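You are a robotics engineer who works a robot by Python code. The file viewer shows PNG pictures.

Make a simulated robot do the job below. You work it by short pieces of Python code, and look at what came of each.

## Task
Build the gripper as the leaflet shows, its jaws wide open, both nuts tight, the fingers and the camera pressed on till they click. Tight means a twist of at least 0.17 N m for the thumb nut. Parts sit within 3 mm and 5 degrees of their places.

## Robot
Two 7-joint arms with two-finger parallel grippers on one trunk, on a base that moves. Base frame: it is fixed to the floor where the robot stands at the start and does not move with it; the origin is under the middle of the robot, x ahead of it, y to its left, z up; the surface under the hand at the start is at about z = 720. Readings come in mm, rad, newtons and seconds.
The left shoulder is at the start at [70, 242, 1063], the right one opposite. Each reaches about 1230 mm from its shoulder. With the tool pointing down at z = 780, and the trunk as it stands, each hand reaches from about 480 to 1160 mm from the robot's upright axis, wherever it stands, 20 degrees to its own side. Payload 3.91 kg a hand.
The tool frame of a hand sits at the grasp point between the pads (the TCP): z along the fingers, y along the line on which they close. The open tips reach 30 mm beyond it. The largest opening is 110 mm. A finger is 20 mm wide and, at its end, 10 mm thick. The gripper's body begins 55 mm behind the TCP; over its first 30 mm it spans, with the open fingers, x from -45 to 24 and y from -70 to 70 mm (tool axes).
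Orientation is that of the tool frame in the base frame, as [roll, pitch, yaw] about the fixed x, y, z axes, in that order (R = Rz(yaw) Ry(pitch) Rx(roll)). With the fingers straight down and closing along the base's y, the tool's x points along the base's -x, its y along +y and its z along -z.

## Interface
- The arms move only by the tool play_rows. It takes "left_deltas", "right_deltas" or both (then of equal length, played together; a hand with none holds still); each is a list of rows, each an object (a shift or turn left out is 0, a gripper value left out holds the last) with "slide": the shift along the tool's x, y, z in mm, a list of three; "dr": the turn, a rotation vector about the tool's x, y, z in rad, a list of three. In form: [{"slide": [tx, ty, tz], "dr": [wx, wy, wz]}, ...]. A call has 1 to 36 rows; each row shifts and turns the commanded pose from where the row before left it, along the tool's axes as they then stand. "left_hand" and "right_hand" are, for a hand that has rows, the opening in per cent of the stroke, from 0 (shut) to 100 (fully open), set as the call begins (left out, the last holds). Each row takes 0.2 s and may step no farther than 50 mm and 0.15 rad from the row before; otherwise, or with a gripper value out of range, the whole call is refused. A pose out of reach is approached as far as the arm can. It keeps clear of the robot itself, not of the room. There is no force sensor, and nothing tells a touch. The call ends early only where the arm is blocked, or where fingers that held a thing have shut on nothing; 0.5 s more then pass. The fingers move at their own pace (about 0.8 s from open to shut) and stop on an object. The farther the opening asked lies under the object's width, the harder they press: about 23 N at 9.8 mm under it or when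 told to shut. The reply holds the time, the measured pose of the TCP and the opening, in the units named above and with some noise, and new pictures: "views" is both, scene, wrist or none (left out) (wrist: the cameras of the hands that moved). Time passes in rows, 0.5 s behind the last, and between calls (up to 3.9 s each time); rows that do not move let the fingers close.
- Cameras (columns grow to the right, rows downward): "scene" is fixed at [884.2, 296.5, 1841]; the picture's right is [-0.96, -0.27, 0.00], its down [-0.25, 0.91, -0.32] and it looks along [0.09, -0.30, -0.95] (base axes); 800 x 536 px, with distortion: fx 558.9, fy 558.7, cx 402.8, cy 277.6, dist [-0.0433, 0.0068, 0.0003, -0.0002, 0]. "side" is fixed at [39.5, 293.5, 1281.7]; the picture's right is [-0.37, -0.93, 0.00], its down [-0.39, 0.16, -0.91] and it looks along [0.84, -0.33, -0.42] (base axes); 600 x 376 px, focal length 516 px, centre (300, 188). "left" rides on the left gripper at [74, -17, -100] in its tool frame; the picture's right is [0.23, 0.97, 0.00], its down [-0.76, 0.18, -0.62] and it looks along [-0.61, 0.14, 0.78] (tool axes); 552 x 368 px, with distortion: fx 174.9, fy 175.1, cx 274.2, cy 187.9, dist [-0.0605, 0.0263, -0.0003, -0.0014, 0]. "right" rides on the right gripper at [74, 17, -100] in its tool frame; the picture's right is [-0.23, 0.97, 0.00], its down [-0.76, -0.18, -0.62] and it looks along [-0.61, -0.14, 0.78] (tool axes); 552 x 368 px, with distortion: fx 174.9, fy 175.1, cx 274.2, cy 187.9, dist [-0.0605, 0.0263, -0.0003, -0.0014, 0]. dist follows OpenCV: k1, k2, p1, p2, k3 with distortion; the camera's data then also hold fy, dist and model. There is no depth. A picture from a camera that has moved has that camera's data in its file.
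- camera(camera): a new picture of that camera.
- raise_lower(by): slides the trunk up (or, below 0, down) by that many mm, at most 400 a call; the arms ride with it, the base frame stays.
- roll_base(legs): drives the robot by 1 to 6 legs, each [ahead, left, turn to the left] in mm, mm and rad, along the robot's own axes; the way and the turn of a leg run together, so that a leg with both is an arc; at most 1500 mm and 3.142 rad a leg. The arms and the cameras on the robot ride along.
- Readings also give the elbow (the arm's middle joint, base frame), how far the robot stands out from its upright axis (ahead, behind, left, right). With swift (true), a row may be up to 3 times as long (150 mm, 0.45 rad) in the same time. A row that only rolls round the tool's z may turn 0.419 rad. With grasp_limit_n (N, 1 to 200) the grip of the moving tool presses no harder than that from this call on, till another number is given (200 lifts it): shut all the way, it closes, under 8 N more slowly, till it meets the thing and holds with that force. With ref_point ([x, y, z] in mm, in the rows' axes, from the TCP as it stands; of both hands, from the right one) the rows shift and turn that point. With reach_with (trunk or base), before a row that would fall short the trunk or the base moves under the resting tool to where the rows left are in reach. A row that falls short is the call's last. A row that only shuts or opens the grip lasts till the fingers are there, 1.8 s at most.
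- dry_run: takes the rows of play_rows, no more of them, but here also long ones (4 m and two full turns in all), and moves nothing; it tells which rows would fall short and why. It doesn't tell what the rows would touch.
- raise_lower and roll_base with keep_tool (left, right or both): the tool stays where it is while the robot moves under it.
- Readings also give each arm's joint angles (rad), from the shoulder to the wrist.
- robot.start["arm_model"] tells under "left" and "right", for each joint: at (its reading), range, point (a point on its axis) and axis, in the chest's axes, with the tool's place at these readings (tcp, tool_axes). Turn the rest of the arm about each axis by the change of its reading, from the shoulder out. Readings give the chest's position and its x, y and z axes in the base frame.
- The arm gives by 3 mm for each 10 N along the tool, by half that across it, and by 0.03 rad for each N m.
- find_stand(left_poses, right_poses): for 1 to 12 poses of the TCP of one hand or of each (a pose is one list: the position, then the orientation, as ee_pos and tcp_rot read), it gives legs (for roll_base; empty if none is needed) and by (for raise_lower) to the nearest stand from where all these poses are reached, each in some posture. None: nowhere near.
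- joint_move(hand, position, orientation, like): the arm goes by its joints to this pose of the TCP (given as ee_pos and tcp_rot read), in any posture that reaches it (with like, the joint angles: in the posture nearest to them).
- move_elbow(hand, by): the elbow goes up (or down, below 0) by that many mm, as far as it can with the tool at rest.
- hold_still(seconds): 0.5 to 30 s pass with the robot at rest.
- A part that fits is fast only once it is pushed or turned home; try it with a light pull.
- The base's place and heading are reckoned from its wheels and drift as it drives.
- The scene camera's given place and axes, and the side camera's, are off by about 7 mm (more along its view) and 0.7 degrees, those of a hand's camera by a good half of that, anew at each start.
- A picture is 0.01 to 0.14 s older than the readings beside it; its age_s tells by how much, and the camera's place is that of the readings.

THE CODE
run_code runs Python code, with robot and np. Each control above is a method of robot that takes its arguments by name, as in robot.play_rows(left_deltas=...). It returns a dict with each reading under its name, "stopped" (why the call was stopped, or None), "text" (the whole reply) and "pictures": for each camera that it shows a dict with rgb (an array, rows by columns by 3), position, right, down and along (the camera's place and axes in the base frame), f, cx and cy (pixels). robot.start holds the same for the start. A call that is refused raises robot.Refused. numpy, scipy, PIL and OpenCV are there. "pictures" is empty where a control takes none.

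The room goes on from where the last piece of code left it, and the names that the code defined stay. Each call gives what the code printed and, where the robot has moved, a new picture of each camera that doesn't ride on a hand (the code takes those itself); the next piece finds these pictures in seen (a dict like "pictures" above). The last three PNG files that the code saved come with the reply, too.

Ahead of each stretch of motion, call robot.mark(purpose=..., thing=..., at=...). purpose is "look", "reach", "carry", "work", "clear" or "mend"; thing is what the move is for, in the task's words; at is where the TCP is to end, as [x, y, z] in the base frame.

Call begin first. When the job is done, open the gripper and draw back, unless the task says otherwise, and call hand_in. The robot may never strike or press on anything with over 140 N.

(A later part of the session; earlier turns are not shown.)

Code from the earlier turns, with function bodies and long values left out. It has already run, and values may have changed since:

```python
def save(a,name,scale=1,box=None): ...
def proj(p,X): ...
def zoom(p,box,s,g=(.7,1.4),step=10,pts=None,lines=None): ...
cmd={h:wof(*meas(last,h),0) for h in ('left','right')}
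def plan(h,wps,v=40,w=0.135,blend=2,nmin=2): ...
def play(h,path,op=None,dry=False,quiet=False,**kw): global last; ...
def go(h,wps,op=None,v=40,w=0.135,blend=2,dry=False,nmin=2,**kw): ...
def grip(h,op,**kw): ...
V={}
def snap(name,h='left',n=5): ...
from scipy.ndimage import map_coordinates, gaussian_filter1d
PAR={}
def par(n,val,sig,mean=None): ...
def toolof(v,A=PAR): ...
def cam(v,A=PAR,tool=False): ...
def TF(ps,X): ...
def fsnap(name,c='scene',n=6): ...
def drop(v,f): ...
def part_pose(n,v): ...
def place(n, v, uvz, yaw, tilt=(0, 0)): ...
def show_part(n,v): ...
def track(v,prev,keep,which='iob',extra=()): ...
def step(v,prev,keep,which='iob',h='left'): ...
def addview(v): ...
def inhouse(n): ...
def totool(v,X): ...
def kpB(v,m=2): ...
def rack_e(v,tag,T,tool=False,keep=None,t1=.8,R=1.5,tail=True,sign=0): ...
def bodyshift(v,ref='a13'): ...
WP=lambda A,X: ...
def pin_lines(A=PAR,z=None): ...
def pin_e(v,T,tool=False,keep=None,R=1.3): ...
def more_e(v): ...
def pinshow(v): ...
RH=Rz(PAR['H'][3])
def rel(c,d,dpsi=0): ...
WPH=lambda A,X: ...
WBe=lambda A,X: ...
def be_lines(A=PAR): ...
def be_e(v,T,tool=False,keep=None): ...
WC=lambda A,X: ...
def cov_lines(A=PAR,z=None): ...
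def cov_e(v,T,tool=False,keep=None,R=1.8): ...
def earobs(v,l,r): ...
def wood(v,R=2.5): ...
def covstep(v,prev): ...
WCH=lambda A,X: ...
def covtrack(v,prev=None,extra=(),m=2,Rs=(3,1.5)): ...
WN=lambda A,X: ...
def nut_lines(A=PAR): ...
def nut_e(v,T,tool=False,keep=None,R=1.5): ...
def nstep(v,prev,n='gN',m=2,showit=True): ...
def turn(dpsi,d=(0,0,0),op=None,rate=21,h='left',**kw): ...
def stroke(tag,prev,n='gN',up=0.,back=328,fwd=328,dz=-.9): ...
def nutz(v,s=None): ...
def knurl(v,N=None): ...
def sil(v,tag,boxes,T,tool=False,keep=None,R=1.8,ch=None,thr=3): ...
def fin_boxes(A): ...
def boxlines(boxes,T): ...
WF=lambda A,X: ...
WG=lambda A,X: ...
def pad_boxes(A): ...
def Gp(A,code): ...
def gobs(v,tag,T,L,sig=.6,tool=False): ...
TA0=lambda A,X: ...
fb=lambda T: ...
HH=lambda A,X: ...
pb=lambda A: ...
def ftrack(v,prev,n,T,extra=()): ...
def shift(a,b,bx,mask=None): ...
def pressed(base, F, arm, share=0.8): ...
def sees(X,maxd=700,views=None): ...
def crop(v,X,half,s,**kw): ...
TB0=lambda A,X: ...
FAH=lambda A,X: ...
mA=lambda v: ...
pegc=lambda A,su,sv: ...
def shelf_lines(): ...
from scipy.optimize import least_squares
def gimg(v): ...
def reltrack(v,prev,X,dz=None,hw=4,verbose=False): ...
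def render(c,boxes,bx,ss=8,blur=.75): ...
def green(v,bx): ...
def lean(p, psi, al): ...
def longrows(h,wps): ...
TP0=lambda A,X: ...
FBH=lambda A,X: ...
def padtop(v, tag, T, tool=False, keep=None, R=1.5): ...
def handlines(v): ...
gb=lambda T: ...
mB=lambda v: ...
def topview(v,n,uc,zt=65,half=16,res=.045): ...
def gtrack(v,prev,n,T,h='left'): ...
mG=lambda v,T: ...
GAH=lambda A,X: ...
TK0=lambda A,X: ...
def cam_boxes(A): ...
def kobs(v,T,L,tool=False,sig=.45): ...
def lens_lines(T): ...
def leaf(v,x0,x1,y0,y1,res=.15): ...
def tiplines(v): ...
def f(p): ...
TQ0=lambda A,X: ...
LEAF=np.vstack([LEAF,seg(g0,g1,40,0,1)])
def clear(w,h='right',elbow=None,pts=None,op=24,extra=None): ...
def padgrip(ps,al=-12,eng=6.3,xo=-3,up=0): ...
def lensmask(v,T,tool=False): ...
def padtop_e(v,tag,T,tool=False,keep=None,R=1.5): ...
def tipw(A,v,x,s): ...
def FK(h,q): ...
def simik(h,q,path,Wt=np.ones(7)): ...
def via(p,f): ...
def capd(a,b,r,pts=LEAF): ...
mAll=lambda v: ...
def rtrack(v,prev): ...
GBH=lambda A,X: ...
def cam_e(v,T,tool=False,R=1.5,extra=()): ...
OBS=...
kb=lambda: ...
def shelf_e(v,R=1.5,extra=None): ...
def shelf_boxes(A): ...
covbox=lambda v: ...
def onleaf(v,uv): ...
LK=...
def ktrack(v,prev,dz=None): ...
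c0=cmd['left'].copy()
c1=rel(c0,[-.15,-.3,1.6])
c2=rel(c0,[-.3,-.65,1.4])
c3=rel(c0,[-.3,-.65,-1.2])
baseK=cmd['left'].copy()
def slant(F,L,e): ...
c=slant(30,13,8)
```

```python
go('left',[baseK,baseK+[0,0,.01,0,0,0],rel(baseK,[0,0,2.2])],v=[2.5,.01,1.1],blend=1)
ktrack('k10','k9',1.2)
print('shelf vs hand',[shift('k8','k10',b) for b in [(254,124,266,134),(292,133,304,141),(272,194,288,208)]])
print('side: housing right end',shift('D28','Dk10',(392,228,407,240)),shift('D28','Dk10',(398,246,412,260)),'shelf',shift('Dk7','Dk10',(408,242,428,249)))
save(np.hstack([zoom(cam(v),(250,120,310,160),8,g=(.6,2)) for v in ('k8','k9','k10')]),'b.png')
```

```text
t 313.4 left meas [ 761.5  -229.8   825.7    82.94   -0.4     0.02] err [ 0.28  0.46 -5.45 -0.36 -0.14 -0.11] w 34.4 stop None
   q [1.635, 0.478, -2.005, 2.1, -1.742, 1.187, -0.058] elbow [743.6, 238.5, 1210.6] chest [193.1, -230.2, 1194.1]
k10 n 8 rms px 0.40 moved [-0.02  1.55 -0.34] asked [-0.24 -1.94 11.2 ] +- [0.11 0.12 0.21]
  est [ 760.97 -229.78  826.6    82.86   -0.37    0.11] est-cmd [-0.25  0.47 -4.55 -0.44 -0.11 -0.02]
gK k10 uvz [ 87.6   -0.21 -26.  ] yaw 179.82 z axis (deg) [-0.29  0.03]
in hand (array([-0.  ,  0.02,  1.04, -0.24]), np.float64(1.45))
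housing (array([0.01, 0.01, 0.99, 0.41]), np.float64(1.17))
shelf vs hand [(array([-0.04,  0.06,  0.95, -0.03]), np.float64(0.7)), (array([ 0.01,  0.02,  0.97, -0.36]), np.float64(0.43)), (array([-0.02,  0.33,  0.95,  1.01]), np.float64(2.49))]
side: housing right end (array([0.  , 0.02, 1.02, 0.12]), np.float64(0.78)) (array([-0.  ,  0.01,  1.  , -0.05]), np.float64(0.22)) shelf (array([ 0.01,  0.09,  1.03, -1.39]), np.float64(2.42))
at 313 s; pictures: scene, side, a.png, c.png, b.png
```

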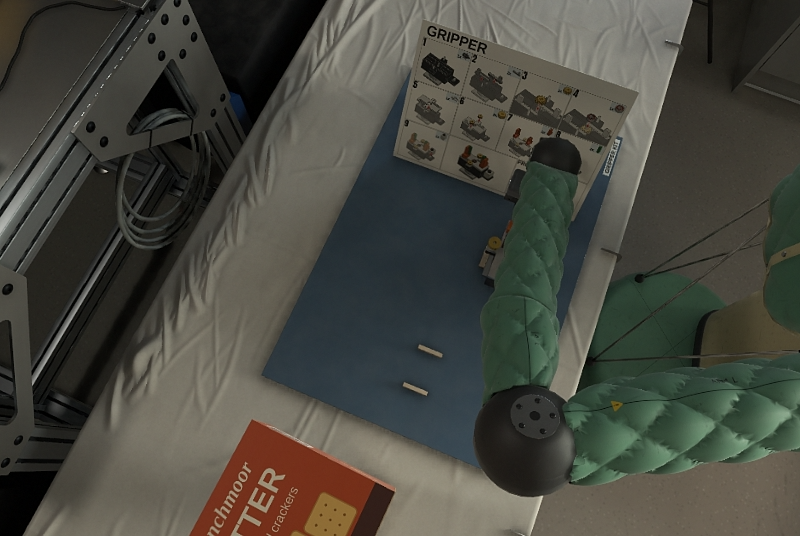

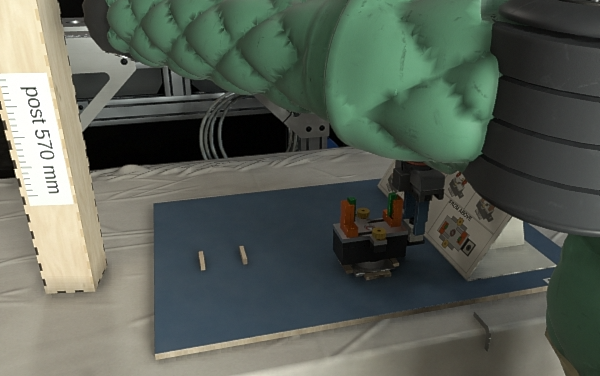

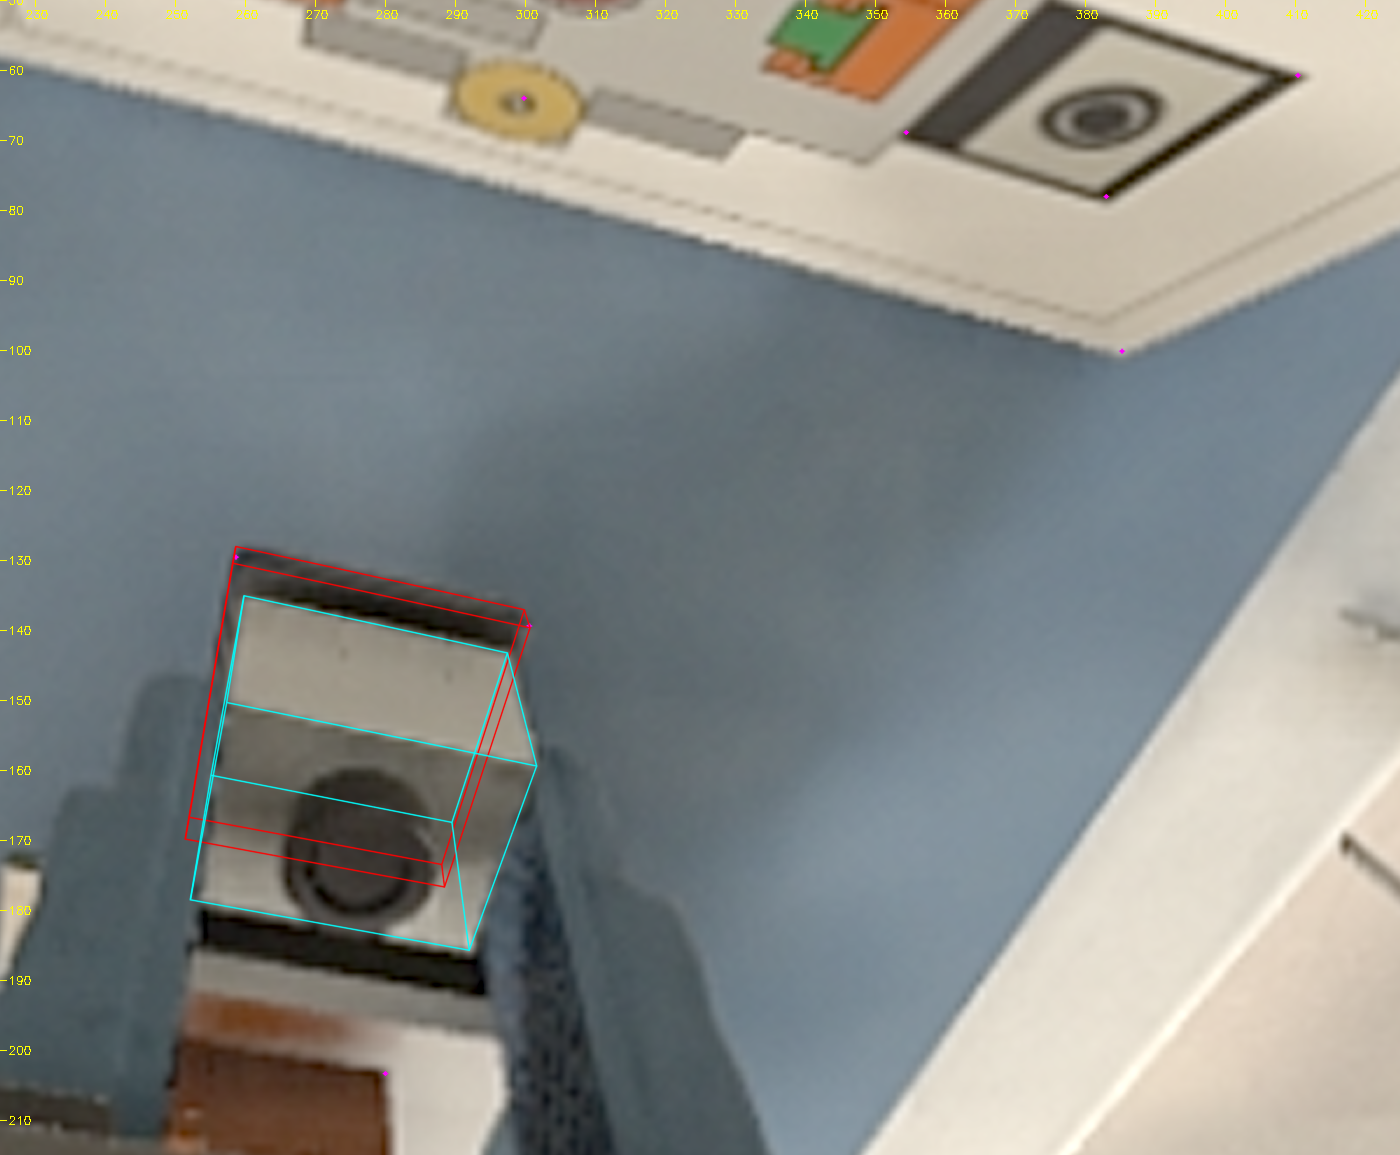

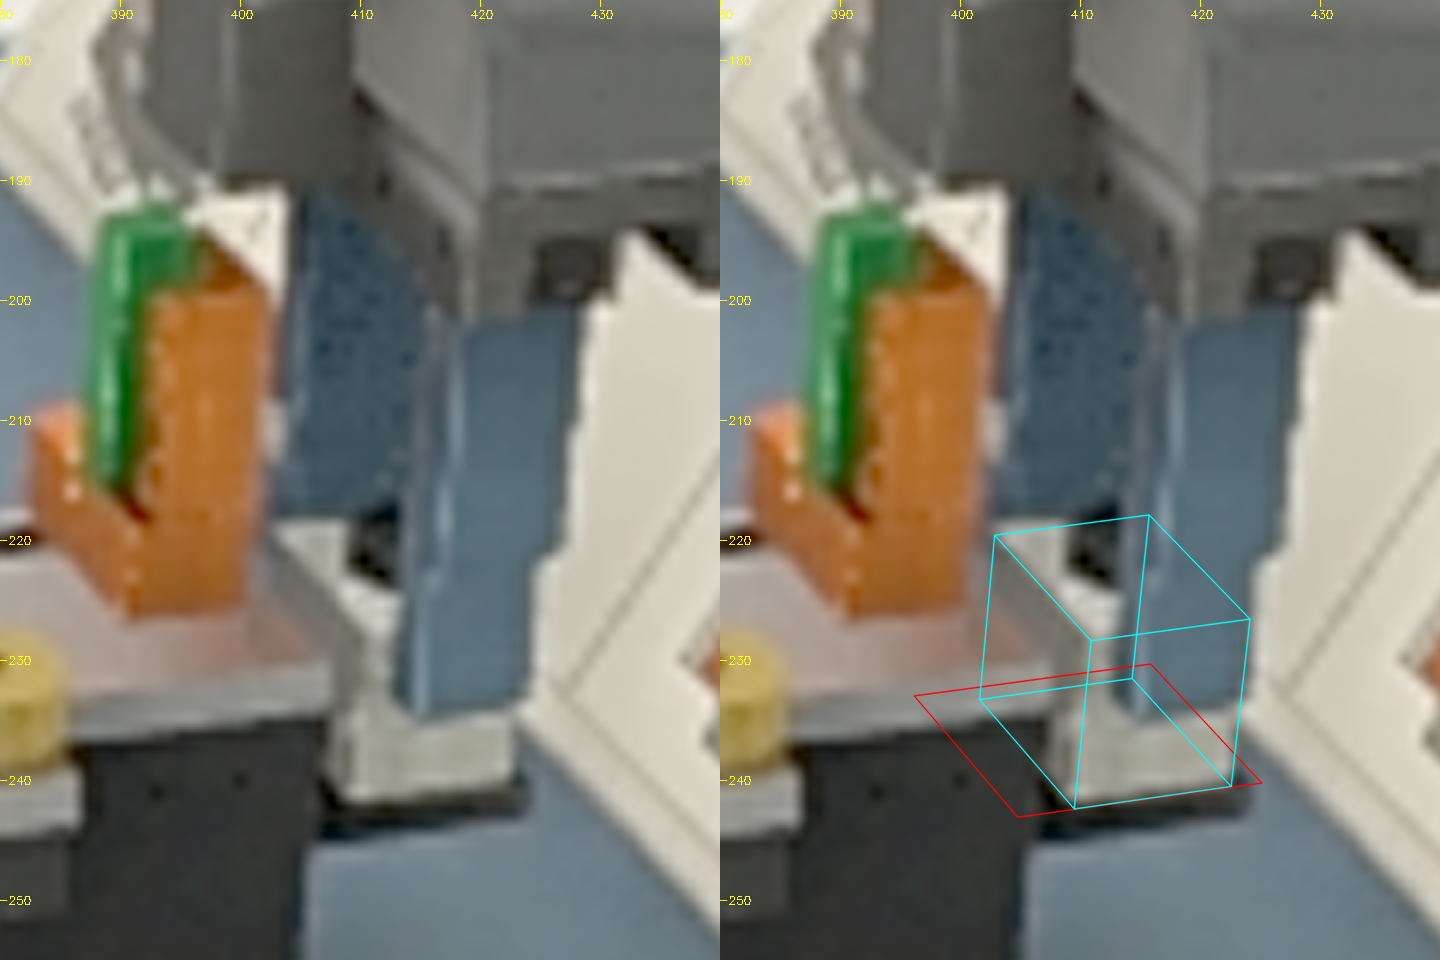

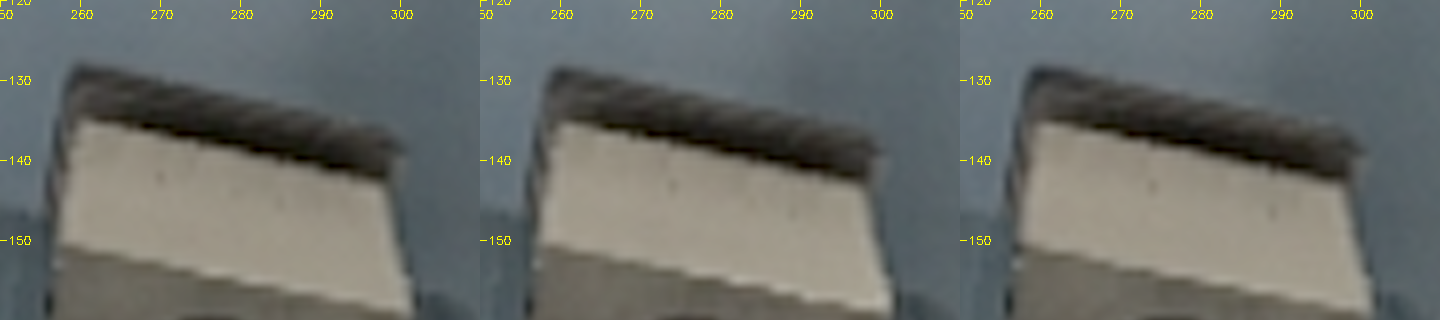

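```python
def sidemove(a,b,Xs,guess):
    # hand's shift between two side pictures, from patches on the hand
    c=cam(a); out=[]; Y,Xg=np.mgrid[-5:6,-5:6]; smp=lambda v,q:map_coordinates(gimg(v),[Y+q[1],Xg+q[0]],order=3,prefilter=False).ravel()
    for X in Xs:
        q0=proj(c,X[None])[0]; q1=proj(c,(X+guess)[None])[0]; A_=smp(a,q0); r=least_squares(lambda p:smp(b,q1+p[:2])*p[2]+p[3]-A_,[.01,.01,1,.1])
        J=np.array([proj(c,(X+guess+d)[None])[0]-q1 for d in (RH[:,0],np.array([0,0,1.]))]).T; d=np.linalg.solve(J,r.x[:2]); out.append((round(guess[2]+d[1],2),round(np.std(r.fun)/np.std(A_),2)))
    return out
t,R=toolof('k5'); Xs=np.array([[8,27,28],[-9,24,28],[10,28,4],[-24,65,-62],[10,65,-60]])@R.T+t
for v in ('k6','k7','k8','k10'): print(v,'asked',(V[v]['cmd']-V['k5']['cmd'])[2].round(2),'hand camera',(toolof(v)[0]-t)[2].round(2),'side',[tuple(map(float,x)) for x in sidemove('D28','D'+v,Xs,toolof(v)[0]-t)])
print('shelf vs hand k8->k9',[shift('k8','k9',b)[0][:2] for b in [(254,124,266,134),(292,133,304,141),(272,194,288,208)]])
```

```text
k6 asked -11.25 hand camera -9.12 side [(-8.36, 0.21), (-8.59, 0.24), (-9.29, 0.07), (-9.62, 0.31), (-8.67, 0.17)]
k7 asked -12.45 hand camera -11.45 side [(-10.58, 0.23), (-11.01, 0.36), (-11.36, 0.07), (-13.4, 0.37), (-11.29, 0.14)]
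k8 asked -22.95 hand camera -17.28 side [(-14.51, 0.35), (-17.17, 0.36), (-17.82, 0.08), (-19.26, 0.37), (-17.33, 0.14)]
k10 asked -15.23 hand camera -17.75 side [(-14.2, 0.37), (-16.68, 0.52), (-17.56, 0.08), (-20.23, 0.44), (-17.02, 0.12)]
shelf vs hand k8->k9 [array([-0.01,  0.19]), array([-0.05, -0.01]), array([0.11, 0.23])]
at 313 s; pictures: none, as the robot has not moved
```

```python
c0=cmd['left'].copy(); c1=rel(c0,[-.5,.4,0]); c1[4]-=.3; c2=rel(c0,[-.5,-.4,0]); c2[4]-=.3; c3=rel(c0,[-.25,0,0]); c3[4]-=.15
play('left',np.array([c1,c1,c2,c2,c3]))
ktrack('k11','k10',0)
print('shelf vs hand',[shift('k10','k11',b)[0][:2] for b in [(254,124,266,134),(292,133,304,141),(272,194,288,208)]])
print('side',sidemove('Dk10','Dk11',Xs+toolof('k10')[0]-t,np.zeros(3)),shift('D28','Dk11',(398,246,412,260)))
save(np.hstack([zoom(cam(v),(250,120,310,160),8,g=(.6,2)) for v in ('k7','k10','k11')]),'b.png')
```

```text
t 314.5 left meas [ 761.6  -229.8   825.7    82.94   -0.4     0.02] err [ 0.35  0.21 -5.45 -0.36  0.01 -0.11] w 34.4 stop None
   q [1.635, 0.48, -2.004, 2.1, -1.742, 1.185, -0.059] elbow [743.7, 237.8, 1213.2] chest [193.1, -230.4, 1194.2]
k11 n 8 rms px 0.04 moved [-0.02  0.    0.03] asked [0.03 0.25 0.  ] +- [0.09 0.1  0.15]
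  est [ 760.95 -229.78  826.63   82.9    -0.4     0.06] est-cmd [-0.3   0.23 -4.52 -0.4   0.01 -0.07]
gK k11 uvz [ 87.62  -0.18 -25.97] yaw 179.85 z axis (deg) [-0.31 -0.03]
in hand (array([ 0.01, -0.  ,  1.02,  0.24]), np.float64(0.4))
housing (array([0.  , 0.02, 0.99, 0.04]), np.float64(1.18))
shelf vs hand [array([0.01, 0.03]), array([-0.01, -0.  ]), array([0.04, 0.02])]
side [(np.float64(-0.06), np.float64(0.05)), (np.float64(0.02), np.float64(0.17)), (np.float64(0.03), np.float64(0.01)), (np.float64(0.19), np.float64(0.2)), (np.float64(0.08), np.float64(0.02))] (array([-0.  ,  0.01,  1.  ,  0.03]), np.float64(0.5))
at 315 s; pictures: scene, side, a.png, c.png, b.png
```

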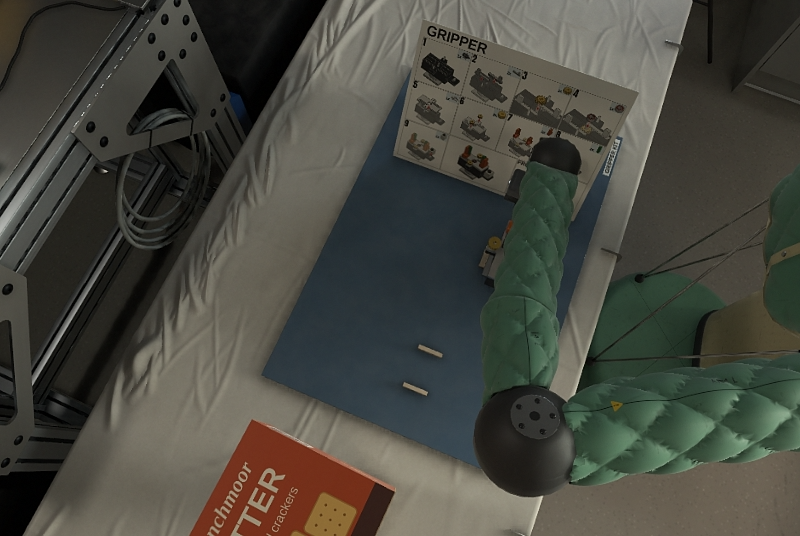

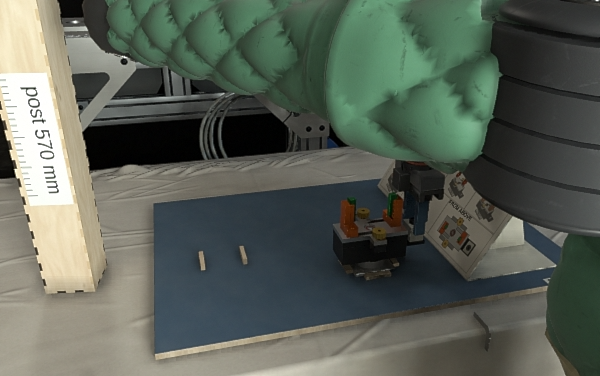

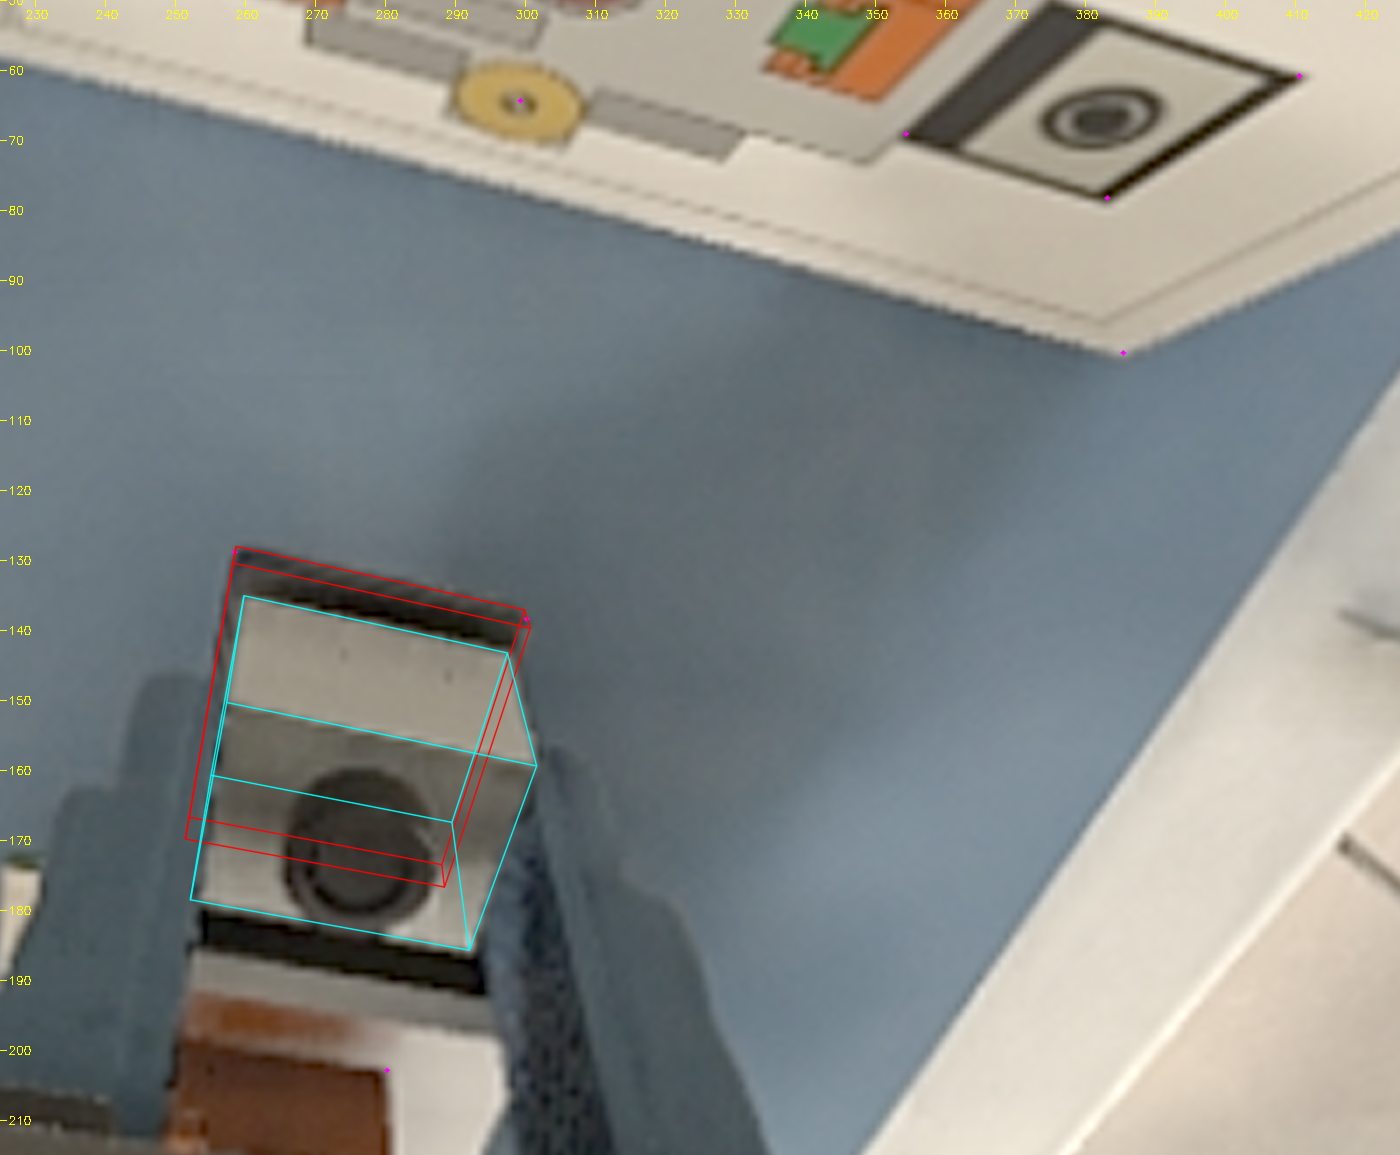

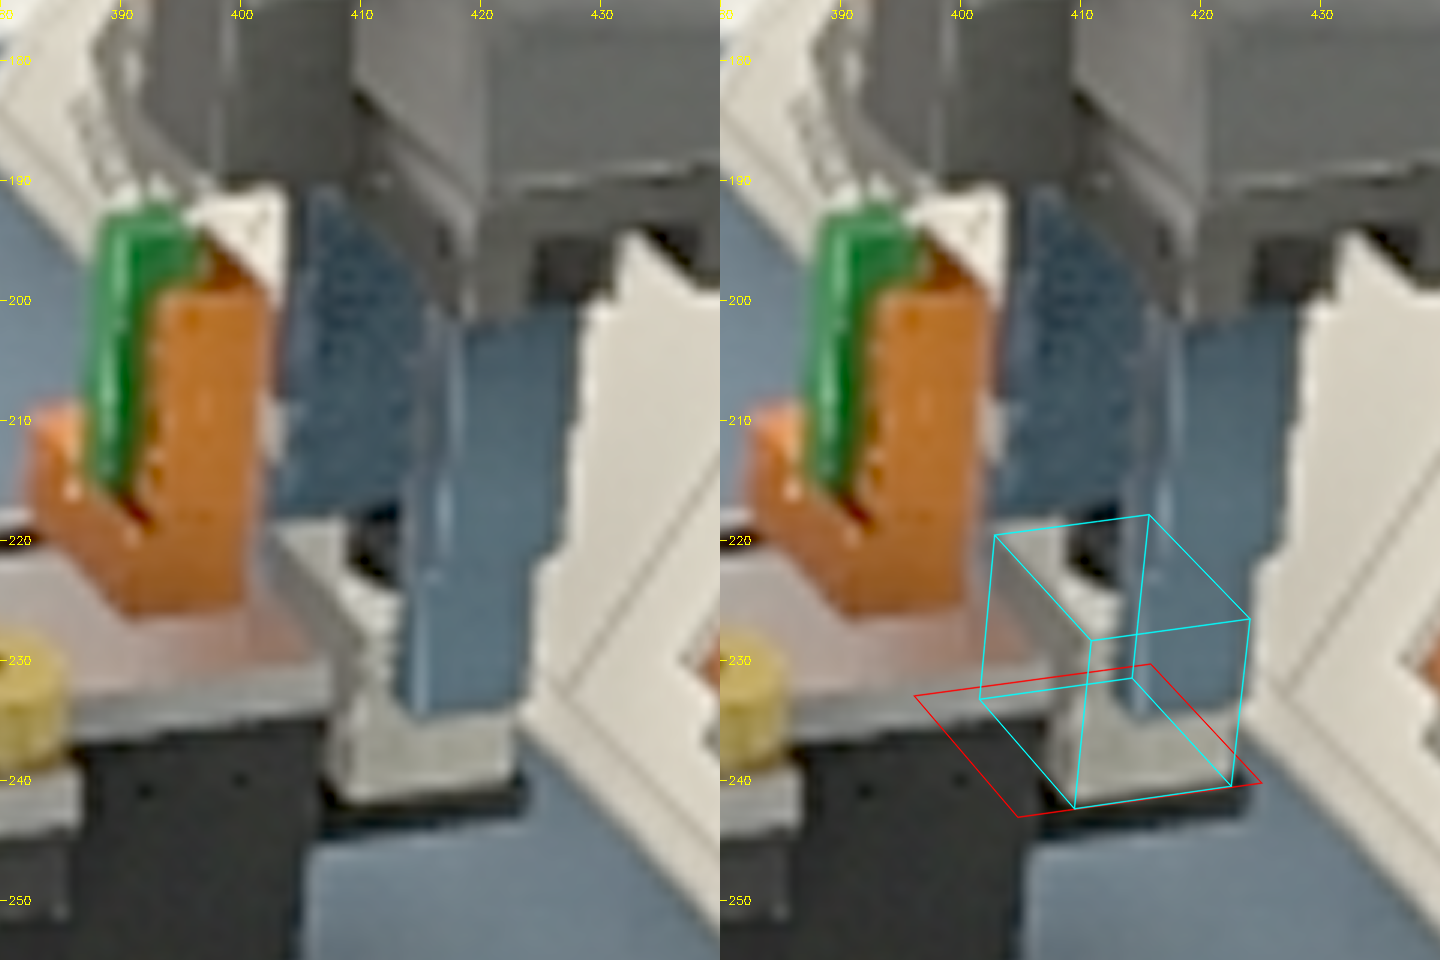

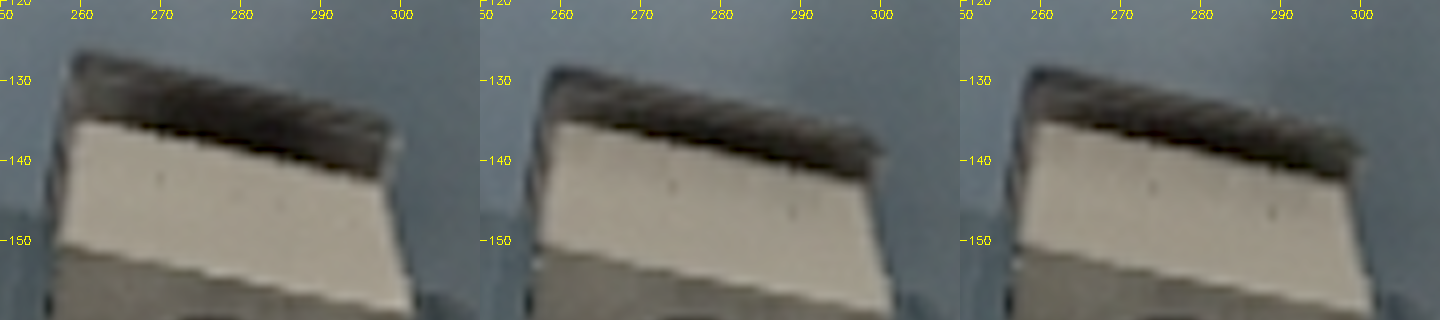

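```python
robot.mark(purpose='clear',thing='camera',at=[760.,40.,1010.])
grip('left',60)
snap('k12'); addview('k12'); reltrack('k12','k11',LK,dz=2)
fsnap('Dk12','side'); print('side',[(float(a),float(b)) for a,b in sidemove('Dk11','Dk12',(Xs+toolof('k11')[0]-t)[3:],np.array([0,0,2.]))])
par('camH',[87.9,0,-25,180,0,0],[1,1,1,2,1,1]); KH=lambda A,X:TF(A['H'],TF(A['camH'],X))
save(np.hstack([zoom(cam('k12'),(235,115,320,205),8,g=(.6,2),lines=boxlines(cam_boxes,KH)),zoom(cam('Dk12'),(380,175,440,255),9,g=(.6,2))]),'a.png')
```

```text
t 315.4 left meas [ 761.3  -228.5   827.8    82.94   -0.39    0.14] err [ 0.05  1.51 -3.35 -0.36  0.02  0.01] w 59.8 stop None
   q [1.637, 0.48, -2.002, 2.1, -1.737, 1.187, -0.061] elbow [742.7, 238.8, 1209.7] chest [191.7, -229.9, 1194.1]
k12 n 8 rms px 0.27 moved [-0.15 -0.24  1.79] asked [0. 0. 0.] +- [0.1  0.11 0.16]
  est [ 760.8  -230.02  828.42   82.86   -0.38    0.15] est-cmd [-0.45 -0.02 -2.73 -0.44  0.03  0.02]
side [(2.58, 0.55), (1.98, 0.07)]
at 315 s; pictures: scene, side, a.png
```

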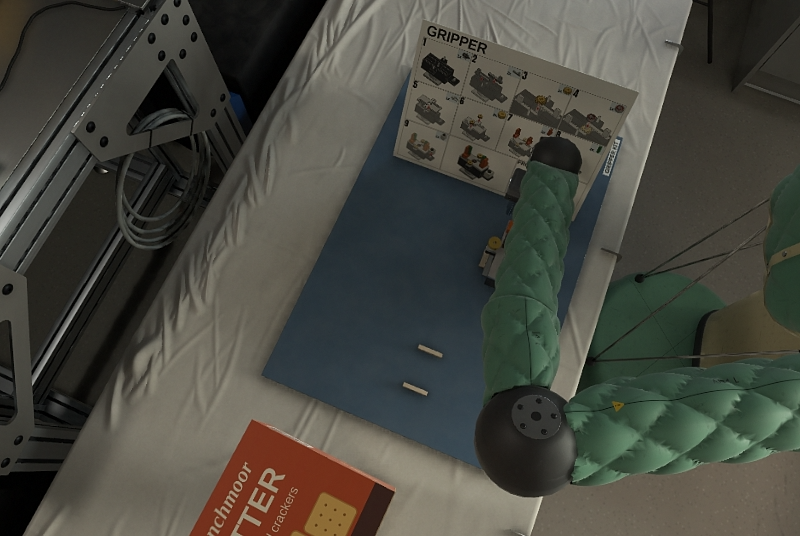

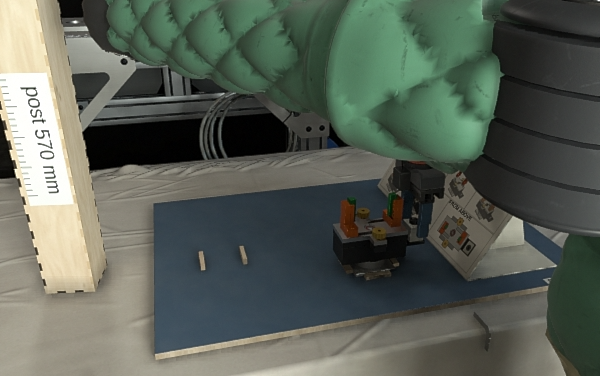

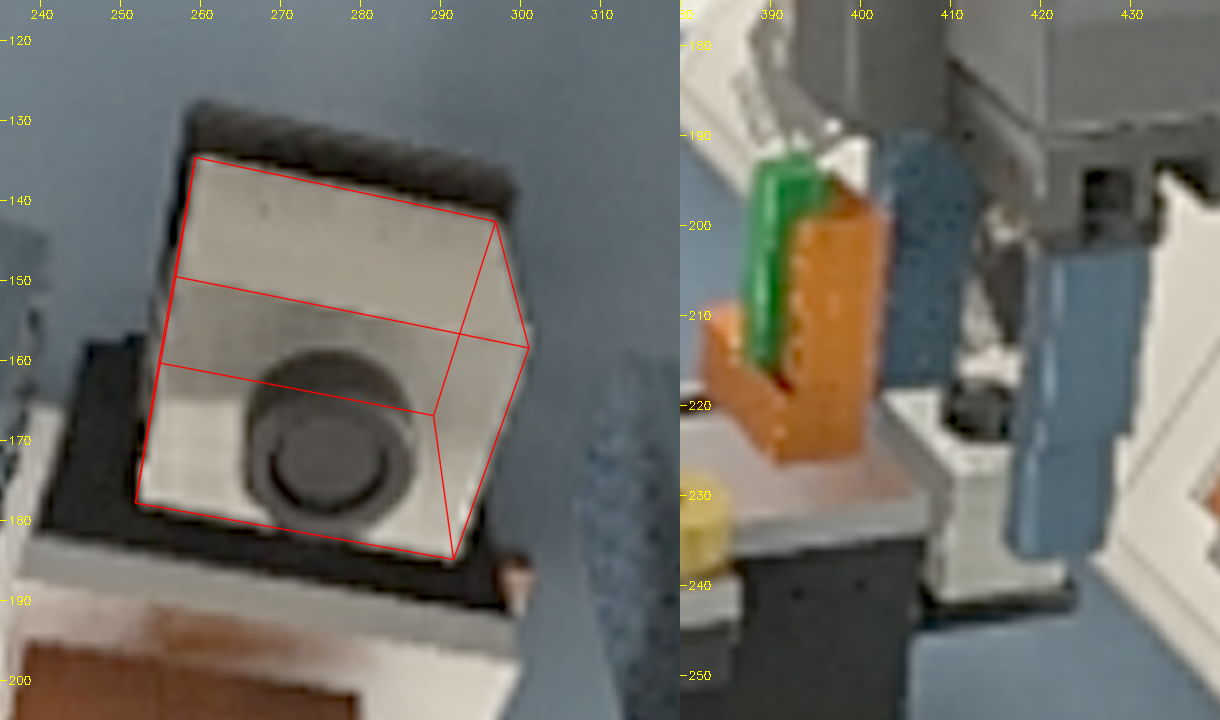

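```python
c0=cmd['left'].copy(); end=np.array([665,-40,1000,83,0,0.]); w1=rel(c0,[2,0,115]); w2=np.array([735,-170,985,83,0,0.])
P=plan('left',[w1,w2,end],v=[24,34,36]); mc=np.min([clear(w,'left',pts=np.vstack([OBS,LEAF]),op=110) for w in P],0); print(mc)
t=play('left',P,dry=True); assert 'every row' in t
robot.mark(purpose='clear',thing='camera',at=[float(x) for x in end[:3]])
play('left',P,110)
fsnap('Sf','scene'); fsnap('Df','side'); snap('z1'); addview('z1')
allL=boxlines(fin_boxes,FAH)+boxlines(fin_boxes,FBH)+boxlines(pad_boxes,GAH)+boxlines(pad_boxes,GBH)+boxlines(cam_boxes,KH)
save(np.hstack([zoom(cam('Sf'),(475,195,550,300),9,g=(.6,2)),zoom(cam('Df'),(325,180,430,285),9,g=(.6,2))]),'a.png')
covtrack('z1',None,mA('z1')+mB('z1')+mG('z1',GAH)+mG('z1',GBH),Rs=(3,2,1.5))
XH=HH(PAR,np.array([20,0,10.])); save(np.hstack([crop('z1',XH,75,5,g=(.6,1.8)),crop('z1',XH,75,5,g=(.6,1.8),lines=allL)]),'b.png')
d=np.abs(V['Sf']['f32']/V['Sf']['f32'].mean()-V['S']['f32']/V['S']['f32'].mean()).mean(-1)
save(np.hstack([zoom(cam('S'),(200,0,700,536),1,step=100),zoom(cam('Sf'),(200,0,700,536),1,step=100)]),'c.png')
print('leaflet',shift('S','Sf',(415,30,470,90))[0][:2],'box',shift('S','Sf',(240,425,320,500))[0][:2],'housing',shift('S3','Sf',(476,232,502,270))[0][:2],'finger A',shift('S9','Sf',(495,255,525,284))[0][:2],'finger B',shift('S9','Sf',(503,222,530,241))[0][:2])
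```

```text
[16. 16. 46. 60. 67.]
14 every row is in reach
t 318.6 left meas [666.2  -39.6  996.5   82.88  -0.04   0.15] err [ 1.2   0.4  -3.5  -0.12 -0.04  0.15] w 109.5 stop None
   q [1.909, 0.967, -1.941, 2.477, -1.525, 1.368, -0.232] elbow [567.0, 443.7, 1289.4] chest [191.4, -227.8, 1191.4]
leaflet [0.   0.01] box [-0.01  0.04] housing [0.01 0.01] finger A [0.01 0.  ] finger B [-0.01  0.  ]
at 319 s; pictures: scene, side, a.png, b.png, c.png
```

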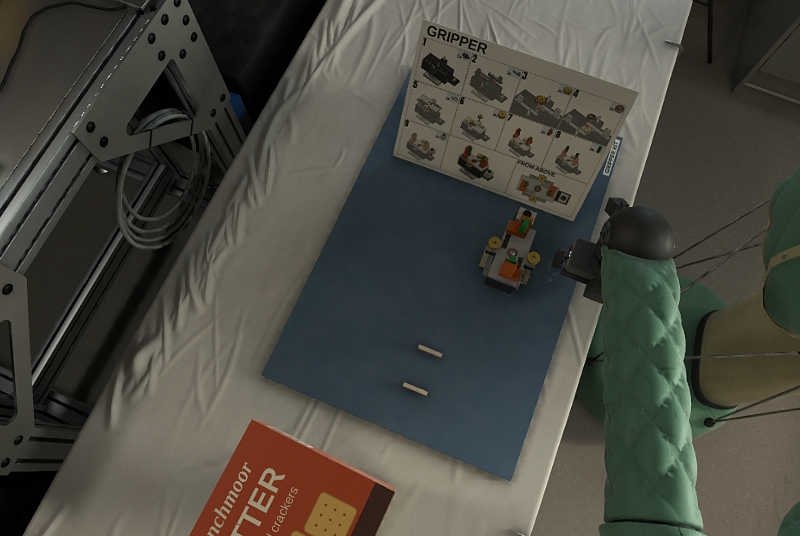

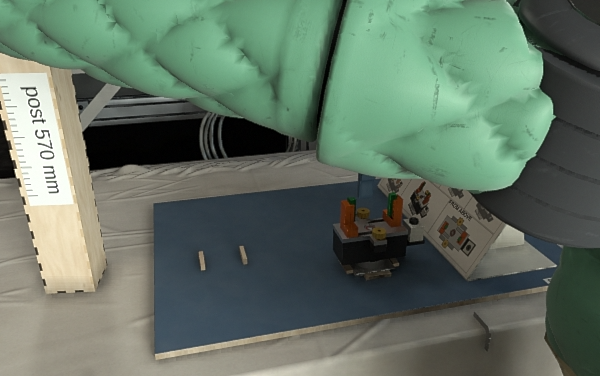

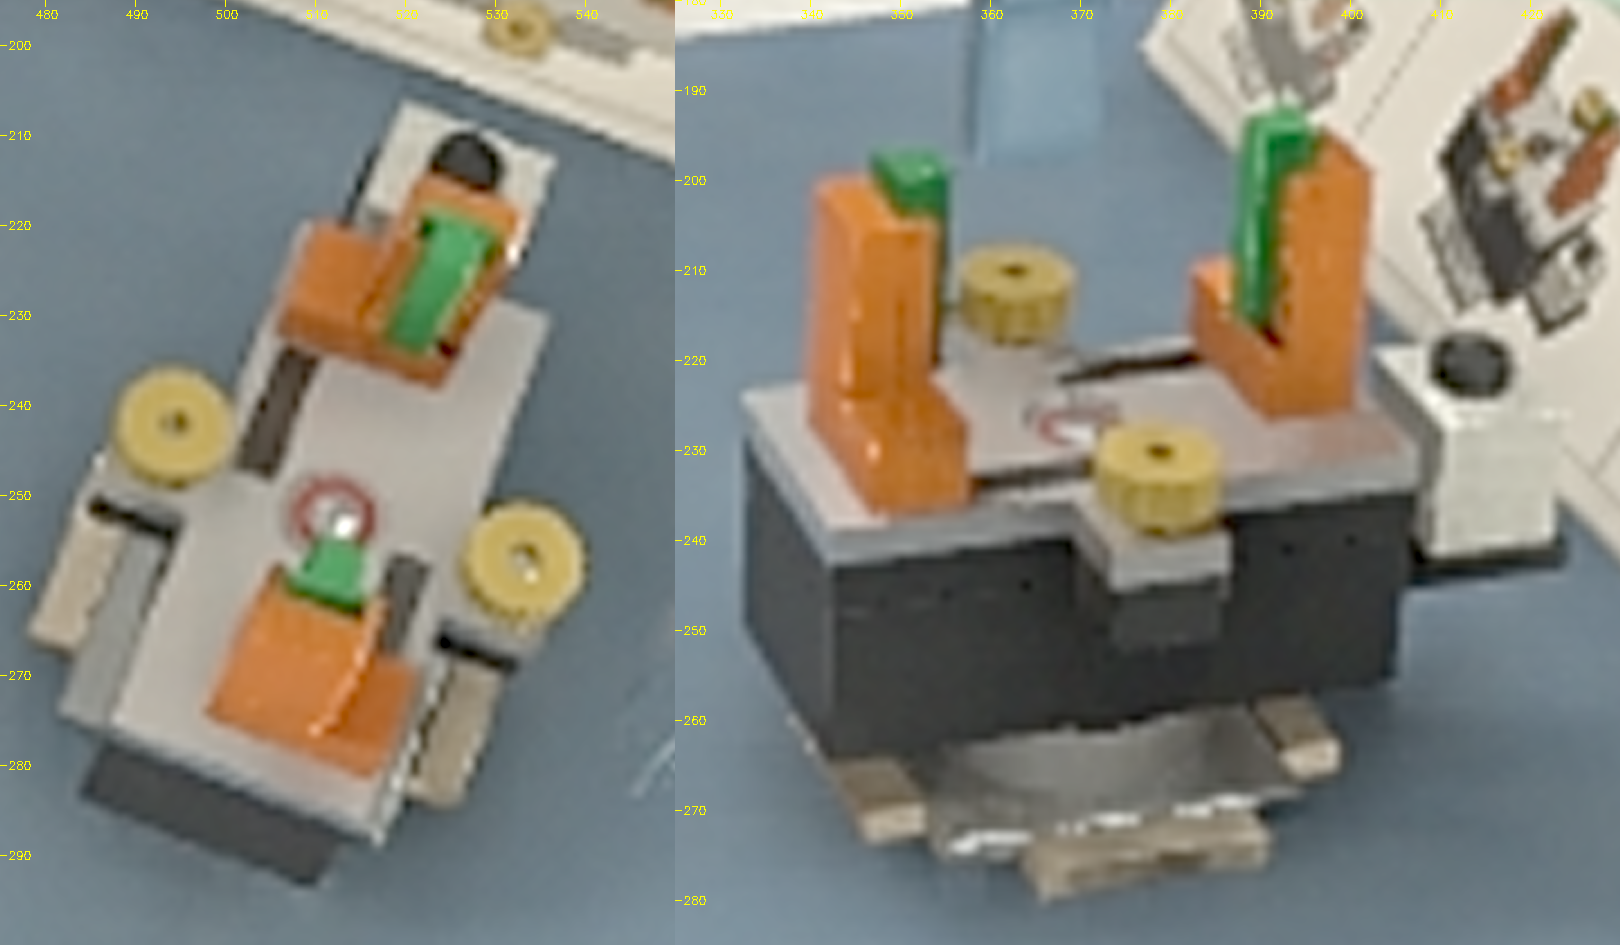

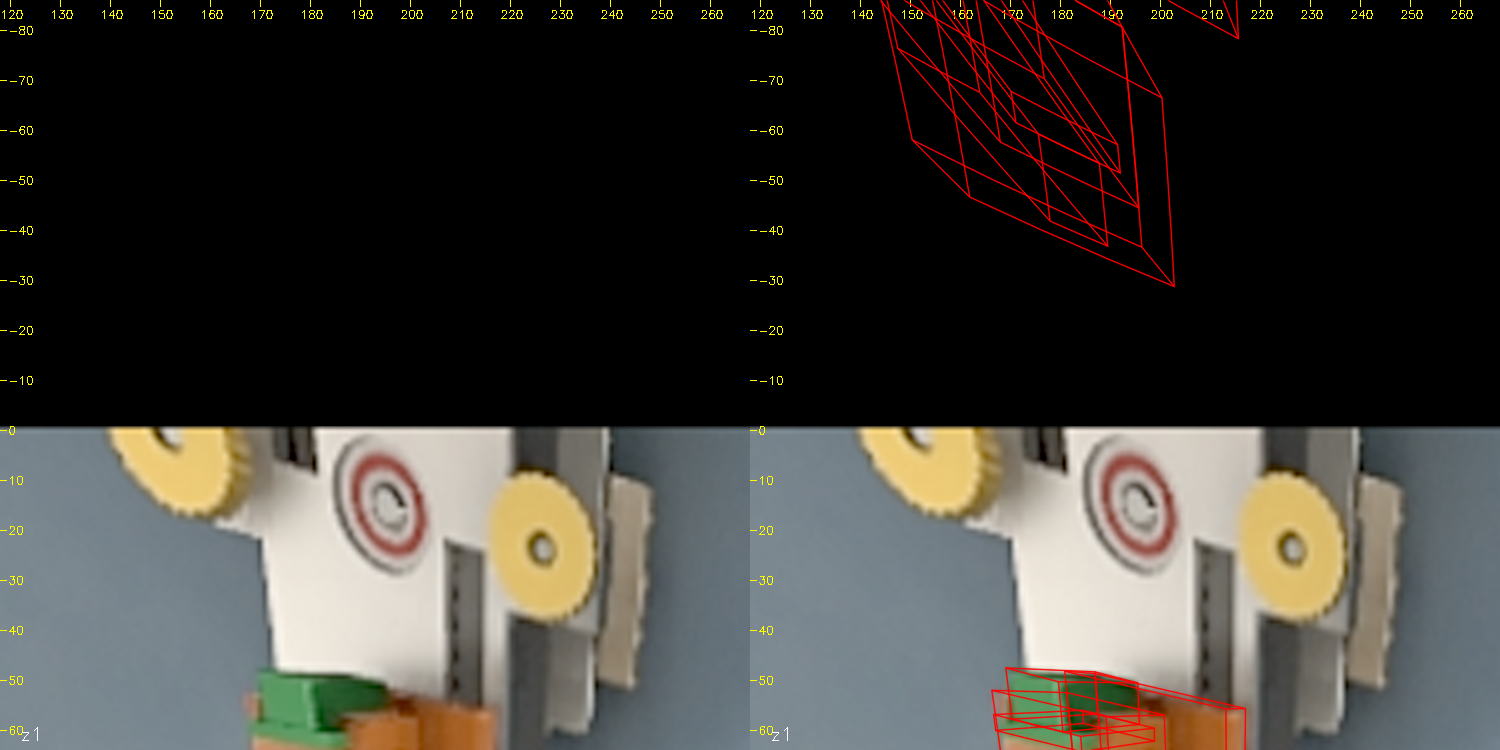

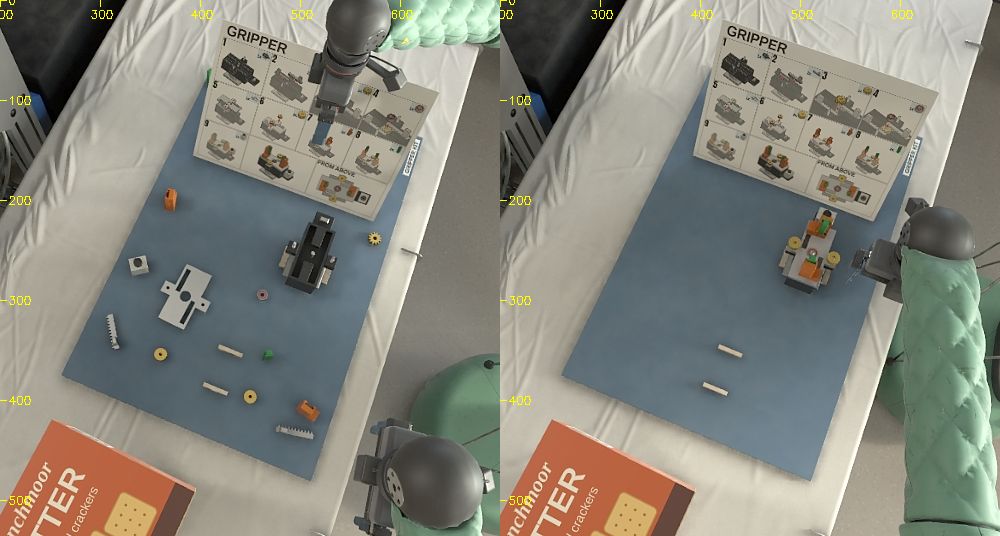

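Request:
hand_in()

```text
Handed in.
```

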